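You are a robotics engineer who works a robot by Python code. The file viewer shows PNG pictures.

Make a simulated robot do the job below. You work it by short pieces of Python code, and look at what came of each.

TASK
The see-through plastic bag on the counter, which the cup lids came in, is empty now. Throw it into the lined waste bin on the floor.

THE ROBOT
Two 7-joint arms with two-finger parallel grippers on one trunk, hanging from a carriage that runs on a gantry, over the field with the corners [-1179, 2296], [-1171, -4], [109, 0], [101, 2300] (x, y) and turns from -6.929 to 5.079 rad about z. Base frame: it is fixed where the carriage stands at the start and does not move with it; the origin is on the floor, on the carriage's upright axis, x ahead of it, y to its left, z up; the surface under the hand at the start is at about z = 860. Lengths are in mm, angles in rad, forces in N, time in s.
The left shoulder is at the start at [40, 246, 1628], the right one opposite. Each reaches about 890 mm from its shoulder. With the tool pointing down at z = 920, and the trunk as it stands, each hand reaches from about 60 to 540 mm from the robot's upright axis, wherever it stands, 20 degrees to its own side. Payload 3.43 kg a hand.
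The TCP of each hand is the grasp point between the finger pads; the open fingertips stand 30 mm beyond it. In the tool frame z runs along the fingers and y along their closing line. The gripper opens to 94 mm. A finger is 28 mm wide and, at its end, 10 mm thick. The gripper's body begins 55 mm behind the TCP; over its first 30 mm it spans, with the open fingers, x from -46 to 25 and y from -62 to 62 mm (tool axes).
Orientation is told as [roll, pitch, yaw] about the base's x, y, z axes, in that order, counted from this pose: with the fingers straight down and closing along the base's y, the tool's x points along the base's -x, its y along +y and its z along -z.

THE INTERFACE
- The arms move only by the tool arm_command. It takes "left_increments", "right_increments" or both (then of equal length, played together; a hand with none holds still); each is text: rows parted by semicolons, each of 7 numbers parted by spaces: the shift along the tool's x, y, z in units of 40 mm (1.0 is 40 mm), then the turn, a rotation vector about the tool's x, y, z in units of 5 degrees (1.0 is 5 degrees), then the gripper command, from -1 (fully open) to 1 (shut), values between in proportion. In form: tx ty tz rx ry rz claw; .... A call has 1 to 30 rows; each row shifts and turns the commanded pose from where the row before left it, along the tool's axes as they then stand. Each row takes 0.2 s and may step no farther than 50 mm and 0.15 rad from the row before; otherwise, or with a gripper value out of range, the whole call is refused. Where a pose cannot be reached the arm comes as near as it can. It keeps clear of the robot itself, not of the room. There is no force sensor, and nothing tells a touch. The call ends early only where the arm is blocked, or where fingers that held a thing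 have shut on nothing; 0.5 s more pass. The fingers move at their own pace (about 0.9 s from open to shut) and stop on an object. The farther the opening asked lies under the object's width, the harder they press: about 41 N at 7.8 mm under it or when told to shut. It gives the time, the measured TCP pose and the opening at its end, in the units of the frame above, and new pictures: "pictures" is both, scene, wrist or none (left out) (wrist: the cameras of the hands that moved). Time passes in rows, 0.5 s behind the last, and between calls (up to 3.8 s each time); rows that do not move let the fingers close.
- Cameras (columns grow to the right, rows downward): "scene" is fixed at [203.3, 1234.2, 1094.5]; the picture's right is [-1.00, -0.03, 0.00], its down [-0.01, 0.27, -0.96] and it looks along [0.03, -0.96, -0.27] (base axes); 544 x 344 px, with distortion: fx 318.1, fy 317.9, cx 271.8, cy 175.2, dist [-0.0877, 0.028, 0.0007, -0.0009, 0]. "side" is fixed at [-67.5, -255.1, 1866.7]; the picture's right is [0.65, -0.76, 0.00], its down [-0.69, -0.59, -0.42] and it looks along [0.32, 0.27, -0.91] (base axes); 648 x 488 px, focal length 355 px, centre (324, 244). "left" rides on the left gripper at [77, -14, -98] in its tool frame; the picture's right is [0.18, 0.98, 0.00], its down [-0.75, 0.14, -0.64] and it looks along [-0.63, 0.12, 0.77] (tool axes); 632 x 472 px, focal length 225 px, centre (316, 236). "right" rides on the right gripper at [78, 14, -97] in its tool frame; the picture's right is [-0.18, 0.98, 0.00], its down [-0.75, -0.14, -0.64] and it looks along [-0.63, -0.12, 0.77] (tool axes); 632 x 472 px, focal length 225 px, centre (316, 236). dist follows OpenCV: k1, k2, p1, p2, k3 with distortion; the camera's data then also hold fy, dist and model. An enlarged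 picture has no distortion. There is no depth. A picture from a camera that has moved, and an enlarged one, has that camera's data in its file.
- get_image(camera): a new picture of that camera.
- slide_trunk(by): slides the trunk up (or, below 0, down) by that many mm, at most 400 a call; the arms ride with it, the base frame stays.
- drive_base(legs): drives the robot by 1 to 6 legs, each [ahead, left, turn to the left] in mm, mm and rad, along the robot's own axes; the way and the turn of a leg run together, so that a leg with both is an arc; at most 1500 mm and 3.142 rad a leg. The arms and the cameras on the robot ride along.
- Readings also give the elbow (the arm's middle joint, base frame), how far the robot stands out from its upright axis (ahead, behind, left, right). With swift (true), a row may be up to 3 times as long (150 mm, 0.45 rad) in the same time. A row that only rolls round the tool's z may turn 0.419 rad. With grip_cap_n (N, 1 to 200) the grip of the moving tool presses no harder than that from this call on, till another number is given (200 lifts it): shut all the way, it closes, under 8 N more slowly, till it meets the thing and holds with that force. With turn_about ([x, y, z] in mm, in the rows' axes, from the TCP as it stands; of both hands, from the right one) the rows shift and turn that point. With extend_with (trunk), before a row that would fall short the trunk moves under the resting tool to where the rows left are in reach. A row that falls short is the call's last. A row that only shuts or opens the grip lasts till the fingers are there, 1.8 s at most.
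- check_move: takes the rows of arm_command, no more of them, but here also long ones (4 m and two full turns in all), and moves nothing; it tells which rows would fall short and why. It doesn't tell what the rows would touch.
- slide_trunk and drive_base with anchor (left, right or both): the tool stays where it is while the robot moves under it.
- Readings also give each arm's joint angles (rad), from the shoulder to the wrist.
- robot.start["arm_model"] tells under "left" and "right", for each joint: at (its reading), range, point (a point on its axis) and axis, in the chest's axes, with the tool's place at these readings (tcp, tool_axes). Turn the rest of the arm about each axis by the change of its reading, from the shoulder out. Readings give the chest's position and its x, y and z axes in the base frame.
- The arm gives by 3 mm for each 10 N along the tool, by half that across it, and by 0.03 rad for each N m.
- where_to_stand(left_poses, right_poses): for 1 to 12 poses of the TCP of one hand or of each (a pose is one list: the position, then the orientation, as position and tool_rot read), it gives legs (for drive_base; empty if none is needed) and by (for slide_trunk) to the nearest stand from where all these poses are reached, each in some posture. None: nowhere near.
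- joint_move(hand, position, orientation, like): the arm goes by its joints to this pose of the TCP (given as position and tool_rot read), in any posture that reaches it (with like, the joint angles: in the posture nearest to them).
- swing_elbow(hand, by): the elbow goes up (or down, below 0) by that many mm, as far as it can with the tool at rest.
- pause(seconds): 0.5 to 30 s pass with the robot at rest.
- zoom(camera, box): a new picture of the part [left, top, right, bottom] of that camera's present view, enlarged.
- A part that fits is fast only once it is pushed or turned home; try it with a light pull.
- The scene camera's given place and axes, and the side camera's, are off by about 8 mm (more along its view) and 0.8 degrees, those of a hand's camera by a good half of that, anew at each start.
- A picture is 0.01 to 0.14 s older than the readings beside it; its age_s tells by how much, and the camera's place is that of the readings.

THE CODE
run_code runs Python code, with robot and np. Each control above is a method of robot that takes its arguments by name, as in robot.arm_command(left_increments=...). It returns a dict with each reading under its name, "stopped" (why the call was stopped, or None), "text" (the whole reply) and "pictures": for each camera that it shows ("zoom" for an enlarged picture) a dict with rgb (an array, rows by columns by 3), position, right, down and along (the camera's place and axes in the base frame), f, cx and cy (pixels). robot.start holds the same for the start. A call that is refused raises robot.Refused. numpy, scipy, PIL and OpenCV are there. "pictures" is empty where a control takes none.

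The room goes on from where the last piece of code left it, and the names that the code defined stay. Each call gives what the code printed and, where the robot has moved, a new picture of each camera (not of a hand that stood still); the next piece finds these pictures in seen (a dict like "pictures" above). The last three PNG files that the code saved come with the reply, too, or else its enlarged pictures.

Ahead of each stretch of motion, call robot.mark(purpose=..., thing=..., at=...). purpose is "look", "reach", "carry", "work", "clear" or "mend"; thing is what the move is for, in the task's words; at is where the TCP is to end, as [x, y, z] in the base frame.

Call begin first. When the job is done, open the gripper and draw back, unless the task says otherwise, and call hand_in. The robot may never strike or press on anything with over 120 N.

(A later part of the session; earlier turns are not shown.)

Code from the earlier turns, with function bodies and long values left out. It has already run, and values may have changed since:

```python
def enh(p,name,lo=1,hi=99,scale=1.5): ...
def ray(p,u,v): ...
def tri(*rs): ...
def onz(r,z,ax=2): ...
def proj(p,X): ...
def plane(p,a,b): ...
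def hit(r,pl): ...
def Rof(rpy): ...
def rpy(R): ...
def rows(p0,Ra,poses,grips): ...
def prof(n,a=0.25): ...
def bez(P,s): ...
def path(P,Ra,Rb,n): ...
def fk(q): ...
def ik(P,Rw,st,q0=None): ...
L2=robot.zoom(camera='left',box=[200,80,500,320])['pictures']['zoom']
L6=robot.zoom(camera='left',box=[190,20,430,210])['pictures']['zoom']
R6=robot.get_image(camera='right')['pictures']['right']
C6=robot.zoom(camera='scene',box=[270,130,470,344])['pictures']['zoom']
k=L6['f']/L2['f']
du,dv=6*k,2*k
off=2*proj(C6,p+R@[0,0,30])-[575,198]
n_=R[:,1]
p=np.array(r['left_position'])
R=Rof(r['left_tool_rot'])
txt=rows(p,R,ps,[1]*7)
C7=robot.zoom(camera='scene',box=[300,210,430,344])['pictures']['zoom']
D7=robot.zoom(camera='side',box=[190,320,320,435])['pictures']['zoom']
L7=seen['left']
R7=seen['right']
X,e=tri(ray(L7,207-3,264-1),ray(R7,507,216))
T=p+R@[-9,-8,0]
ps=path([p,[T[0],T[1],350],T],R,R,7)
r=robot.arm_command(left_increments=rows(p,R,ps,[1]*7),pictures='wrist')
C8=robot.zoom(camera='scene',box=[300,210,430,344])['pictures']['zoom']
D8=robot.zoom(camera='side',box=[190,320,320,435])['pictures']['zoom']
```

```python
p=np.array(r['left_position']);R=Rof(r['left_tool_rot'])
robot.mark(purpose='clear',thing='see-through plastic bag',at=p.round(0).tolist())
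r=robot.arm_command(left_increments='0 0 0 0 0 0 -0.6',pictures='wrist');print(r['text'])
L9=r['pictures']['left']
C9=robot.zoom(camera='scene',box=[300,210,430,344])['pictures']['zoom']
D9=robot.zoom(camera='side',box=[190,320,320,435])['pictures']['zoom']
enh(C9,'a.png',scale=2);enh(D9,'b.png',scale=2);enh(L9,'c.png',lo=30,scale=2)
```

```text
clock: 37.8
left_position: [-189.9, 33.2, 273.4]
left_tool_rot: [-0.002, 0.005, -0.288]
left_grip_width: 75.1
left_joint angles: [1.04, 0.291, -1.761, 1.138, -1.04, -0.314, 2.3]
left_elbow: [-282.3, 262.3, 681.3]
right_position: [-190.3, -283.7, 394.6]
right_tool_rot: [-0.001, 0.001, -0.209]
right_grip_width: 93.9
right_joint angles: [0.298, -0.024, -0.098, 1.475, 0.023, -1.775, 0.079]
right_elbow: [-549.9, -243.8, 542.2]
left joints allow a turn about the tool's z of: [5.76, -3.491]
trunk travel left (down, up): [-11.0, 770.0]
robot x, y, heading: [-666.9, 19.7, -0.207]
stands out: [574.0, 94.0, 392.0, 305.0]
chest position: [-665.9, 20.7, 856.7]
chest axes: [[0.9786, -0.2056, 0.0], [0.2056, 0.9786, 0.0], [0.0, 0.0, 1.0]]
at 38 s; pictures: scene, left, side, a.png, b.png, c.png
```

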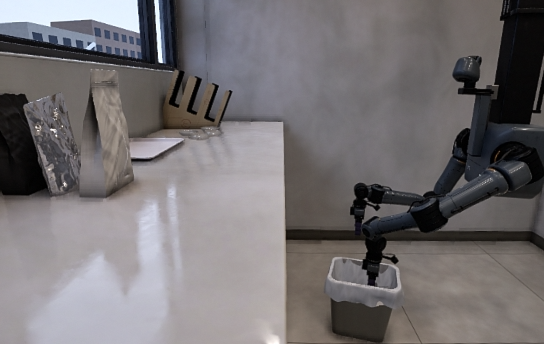

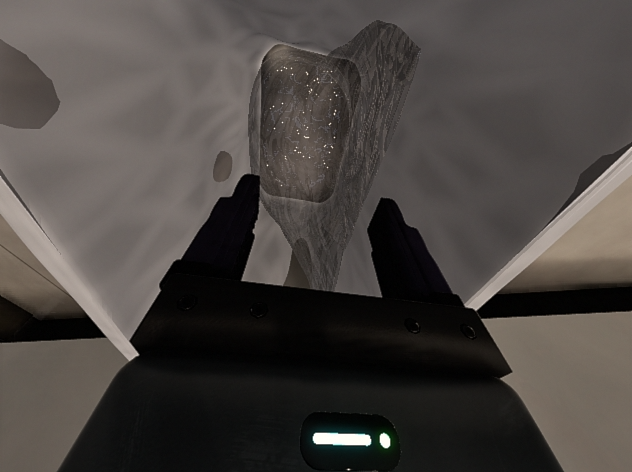

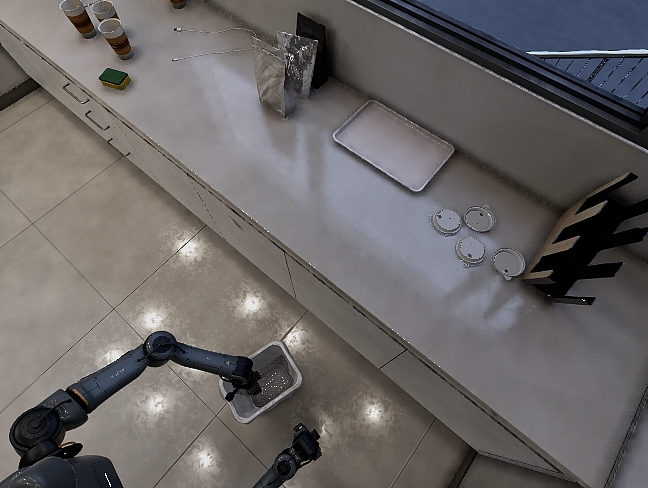

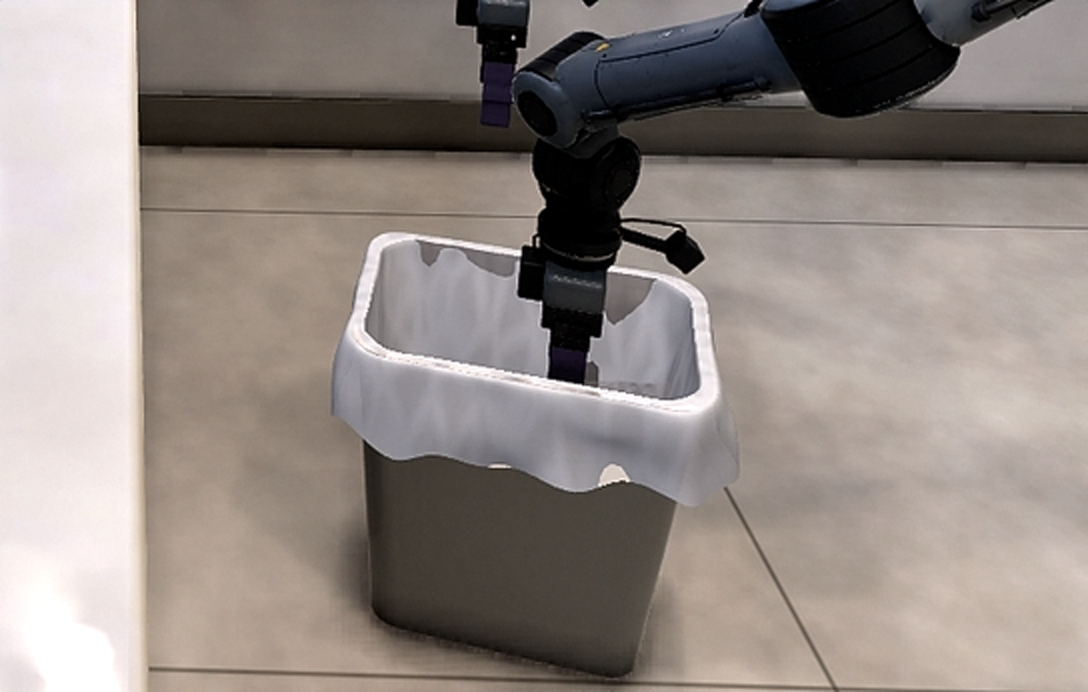

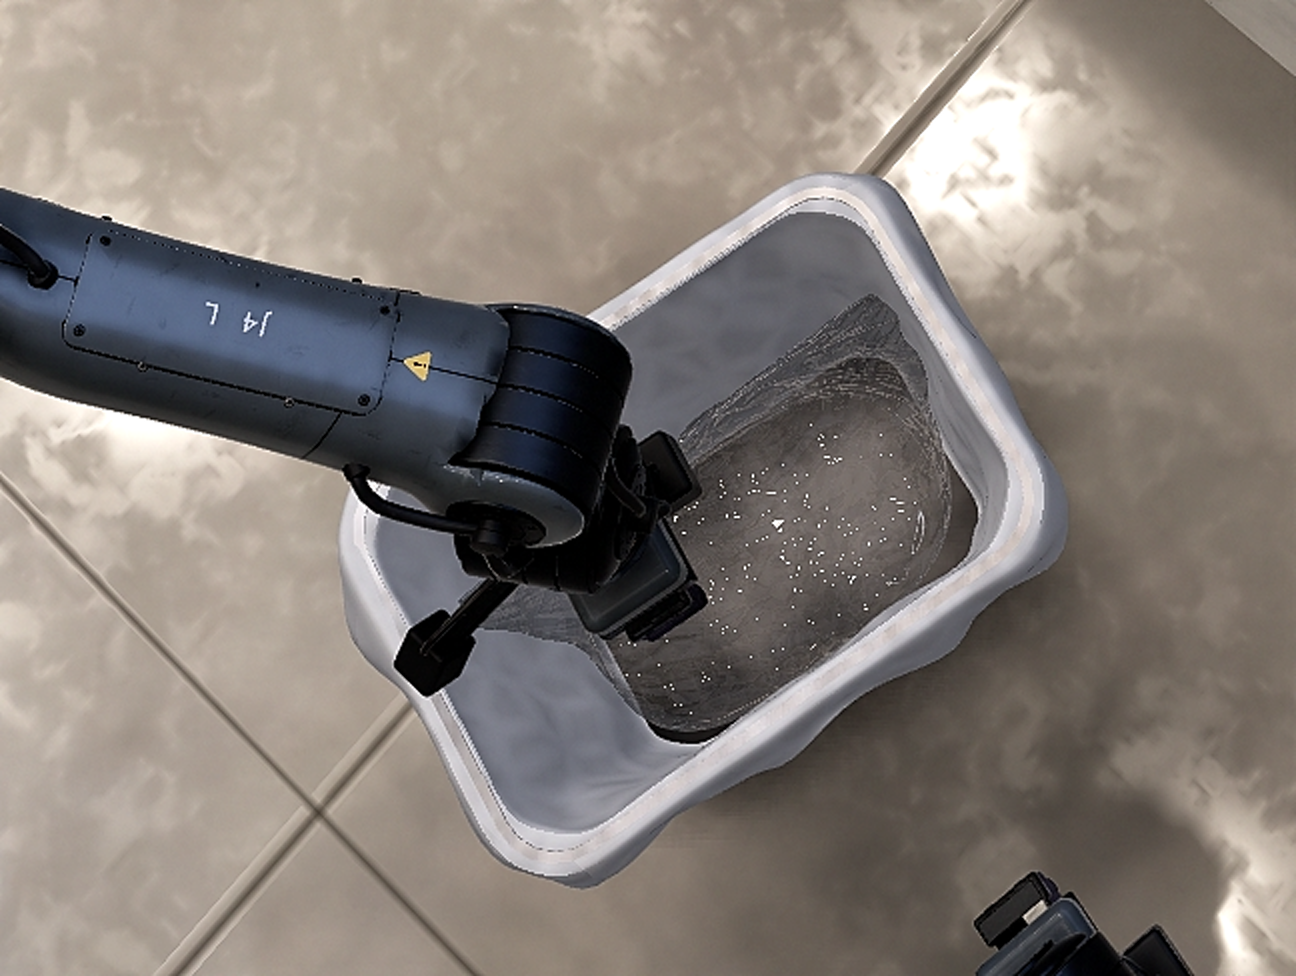

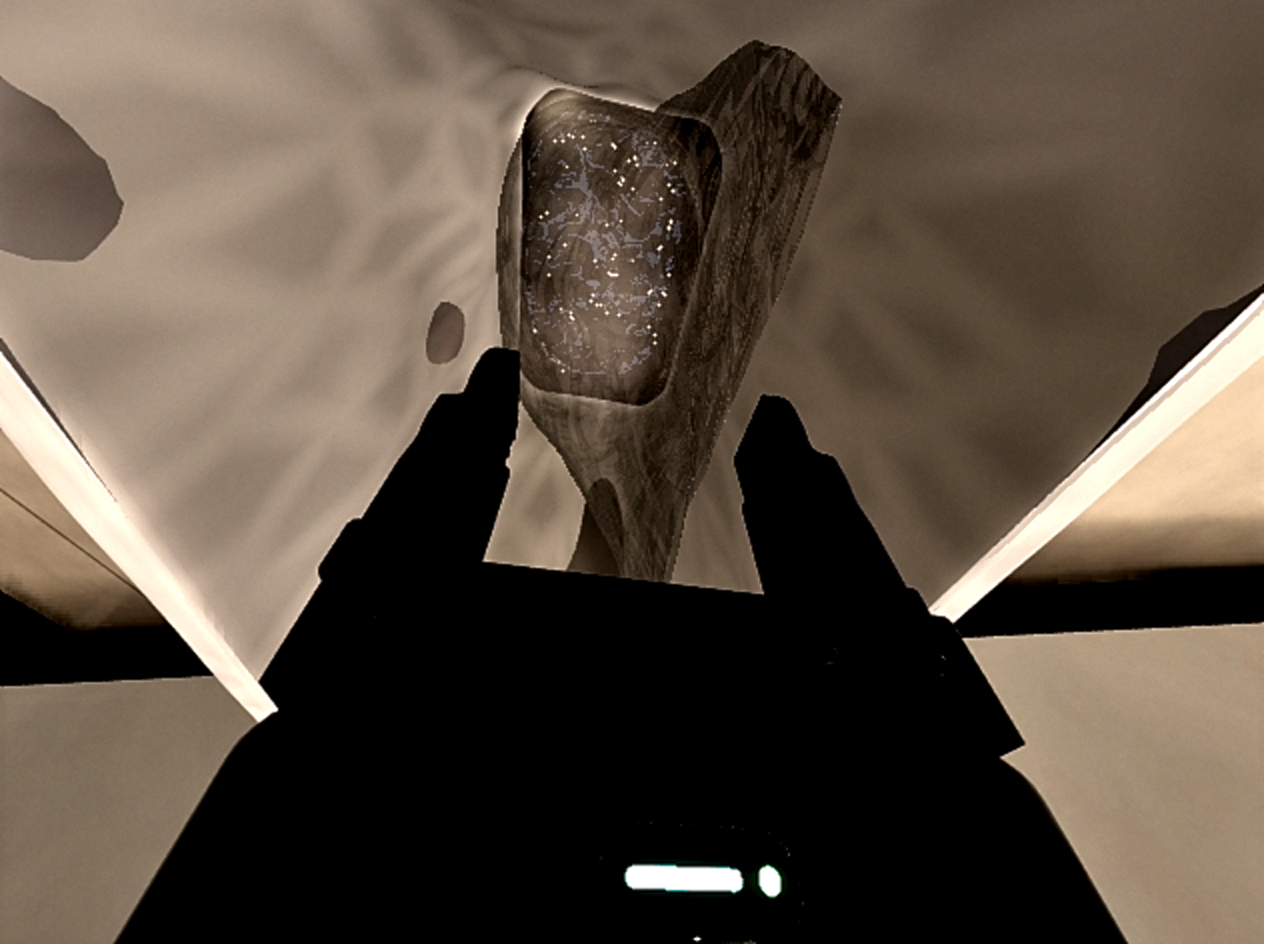

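```python
p=np.array(r['left_position']);R=Rof(r['left_tool_rot'])
T=p+[0,0,200]
robot.mark(purpose='clear',thing='see-through plastic bag',at=T.round(0).tolist())
ps=path([p,T],R,R,8)
txt=rows(p,R,ps,[-0.6]*3+[-1]*5)
c=robot.check_move(left_increments=txt)['text'];print(c)
assert 'every row' in c
r=robot.arm_command(left_increments=txt,pictures='wrist');print(r['text'])
LA=robot.zoom(camera='left',box=[150,0,470,280])['pictures']['zoom']
CA=robot.zoom(camera='scene',box=[300,210,430,344])['pictures']['zoom']
DA=robot.zoom(camera='side',box=[190,320,320,435])['pictures']['zoom']
enh(CA,'a.png',scale=2);enh(DA,'b.png',scale=2);enh(LA,'c.png',scale=2)
```

```text
every row is in reach
clock: 40.2
left_position: [-191.0, 31.8, 473.7]
left_tool_rot: [-0.001, 0.0, -0.29]
left_grip_width: 94.3
left_joint angles: [1.485, 0.433, -1.824, 1.67, -1.29, -0.105, 2.723]
left_elbow: [-241.0, 299.7, 823.7]
right_position: [-190.2, -283.7, 394.6]
right_tool_rot: [-0.001, 0.001, -0.209]
right_grip_width: 93.9
right_joint angles: [0.298, -0.024, -0.098, 1.473, 0.023, -1.773, 0.079]
right_elbow: [-549.9, -243.8, 542.2]
left joints allow a turn about the tool's z of: [5.934, -0.349]
trunk travel left (down, up): [-11.0, 770.0]
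robot x, y, heading: [-666.9, 19.7, -0.207]
stands out: [574.0, 94.0, 434.0, 305.0]
chest position: [-665.8, 20.7, 857.1]
chest axes: [[0.9786, -0.2056, 0.0001], [0.2056, 0.9786, 0.0], [-0.0001, 0.0, 1.0]]
at 40 s; pictures: scene, left, side, a.png, b.png, c.png
```

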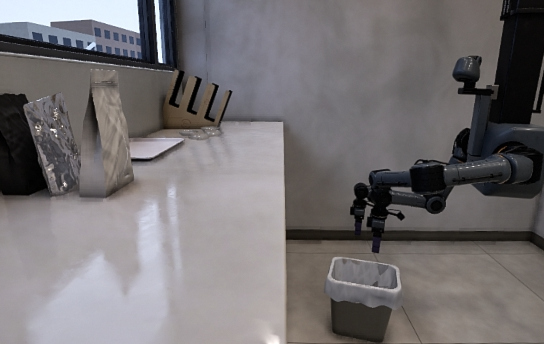

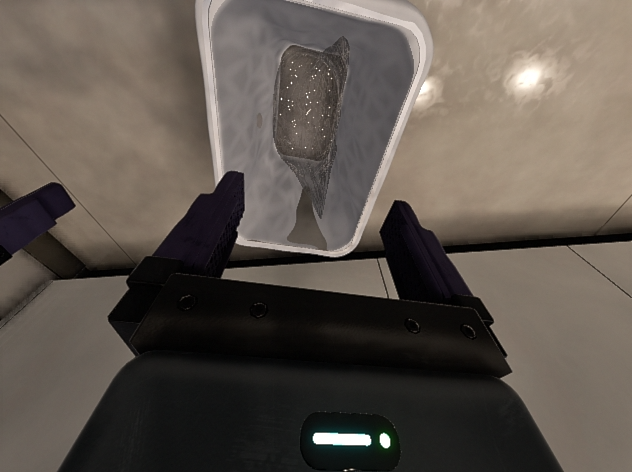

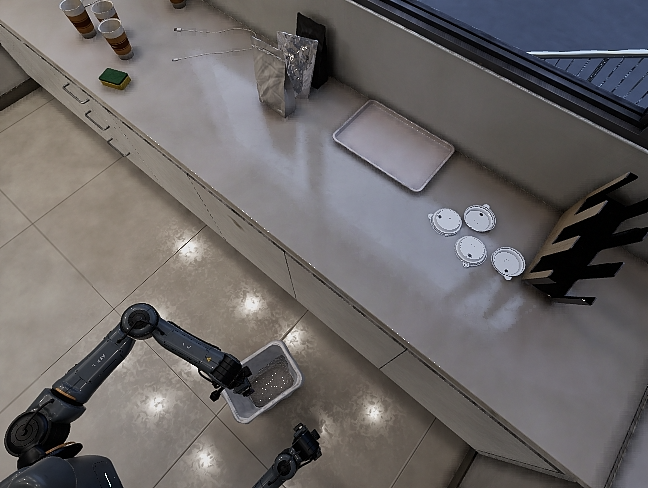

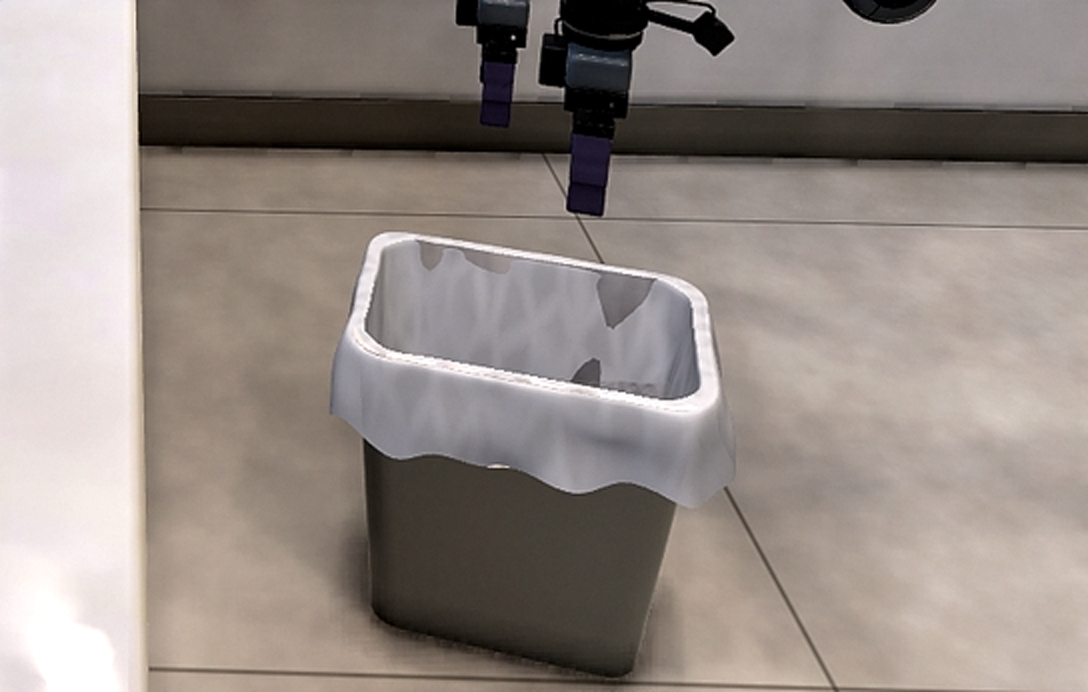

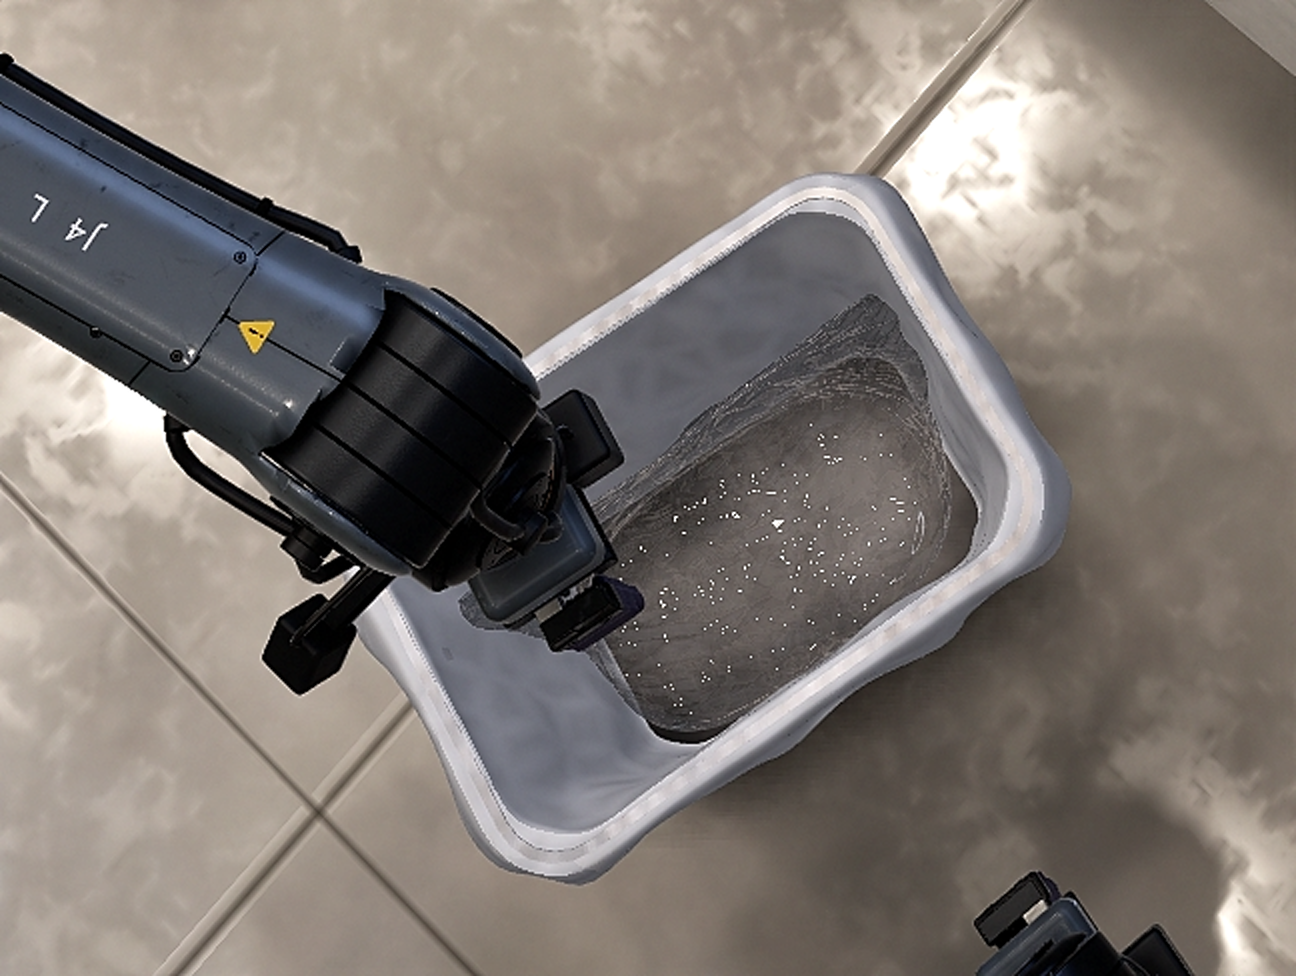

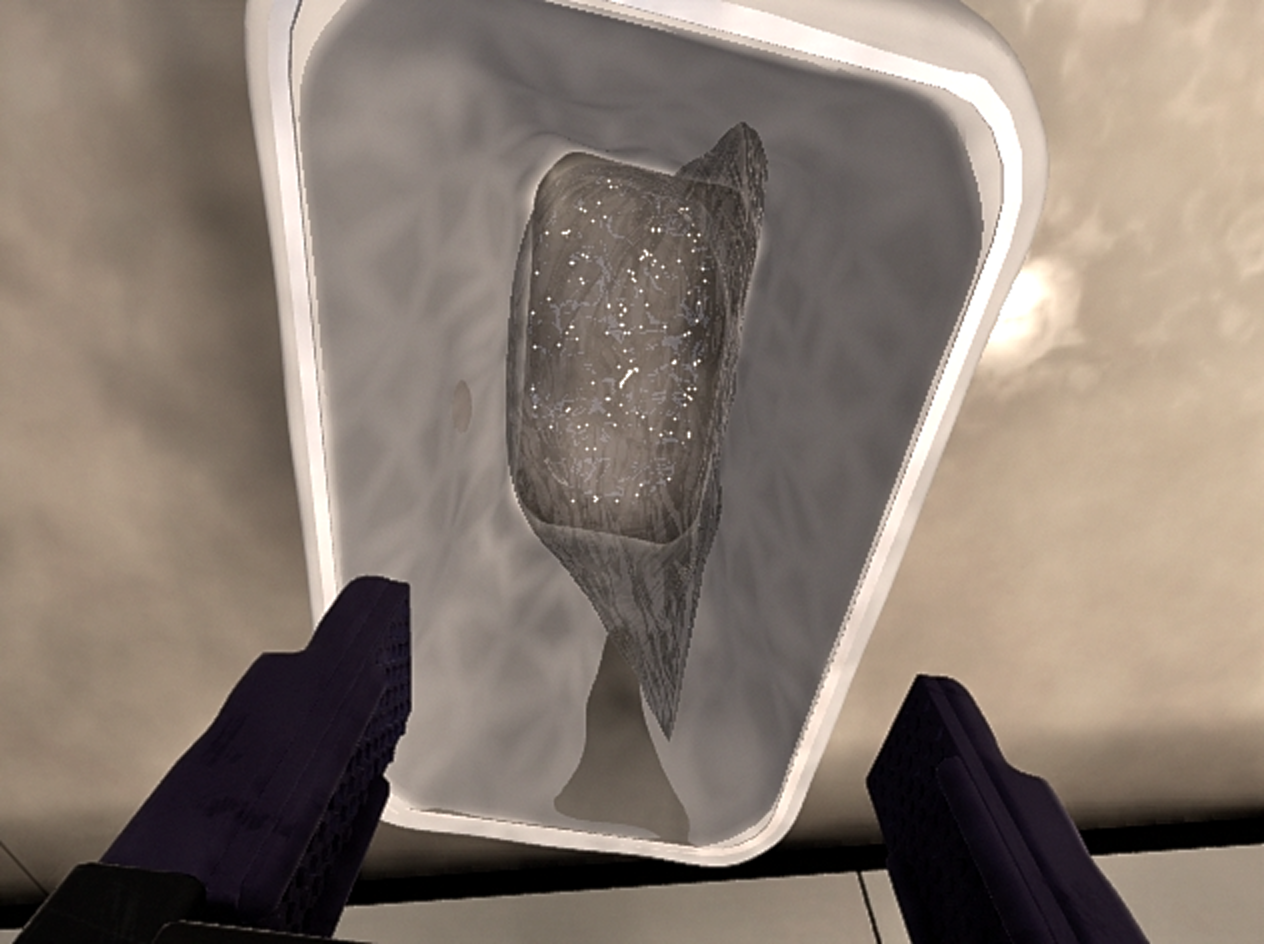

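Request:
hand_in()

```text
Handed in.
```

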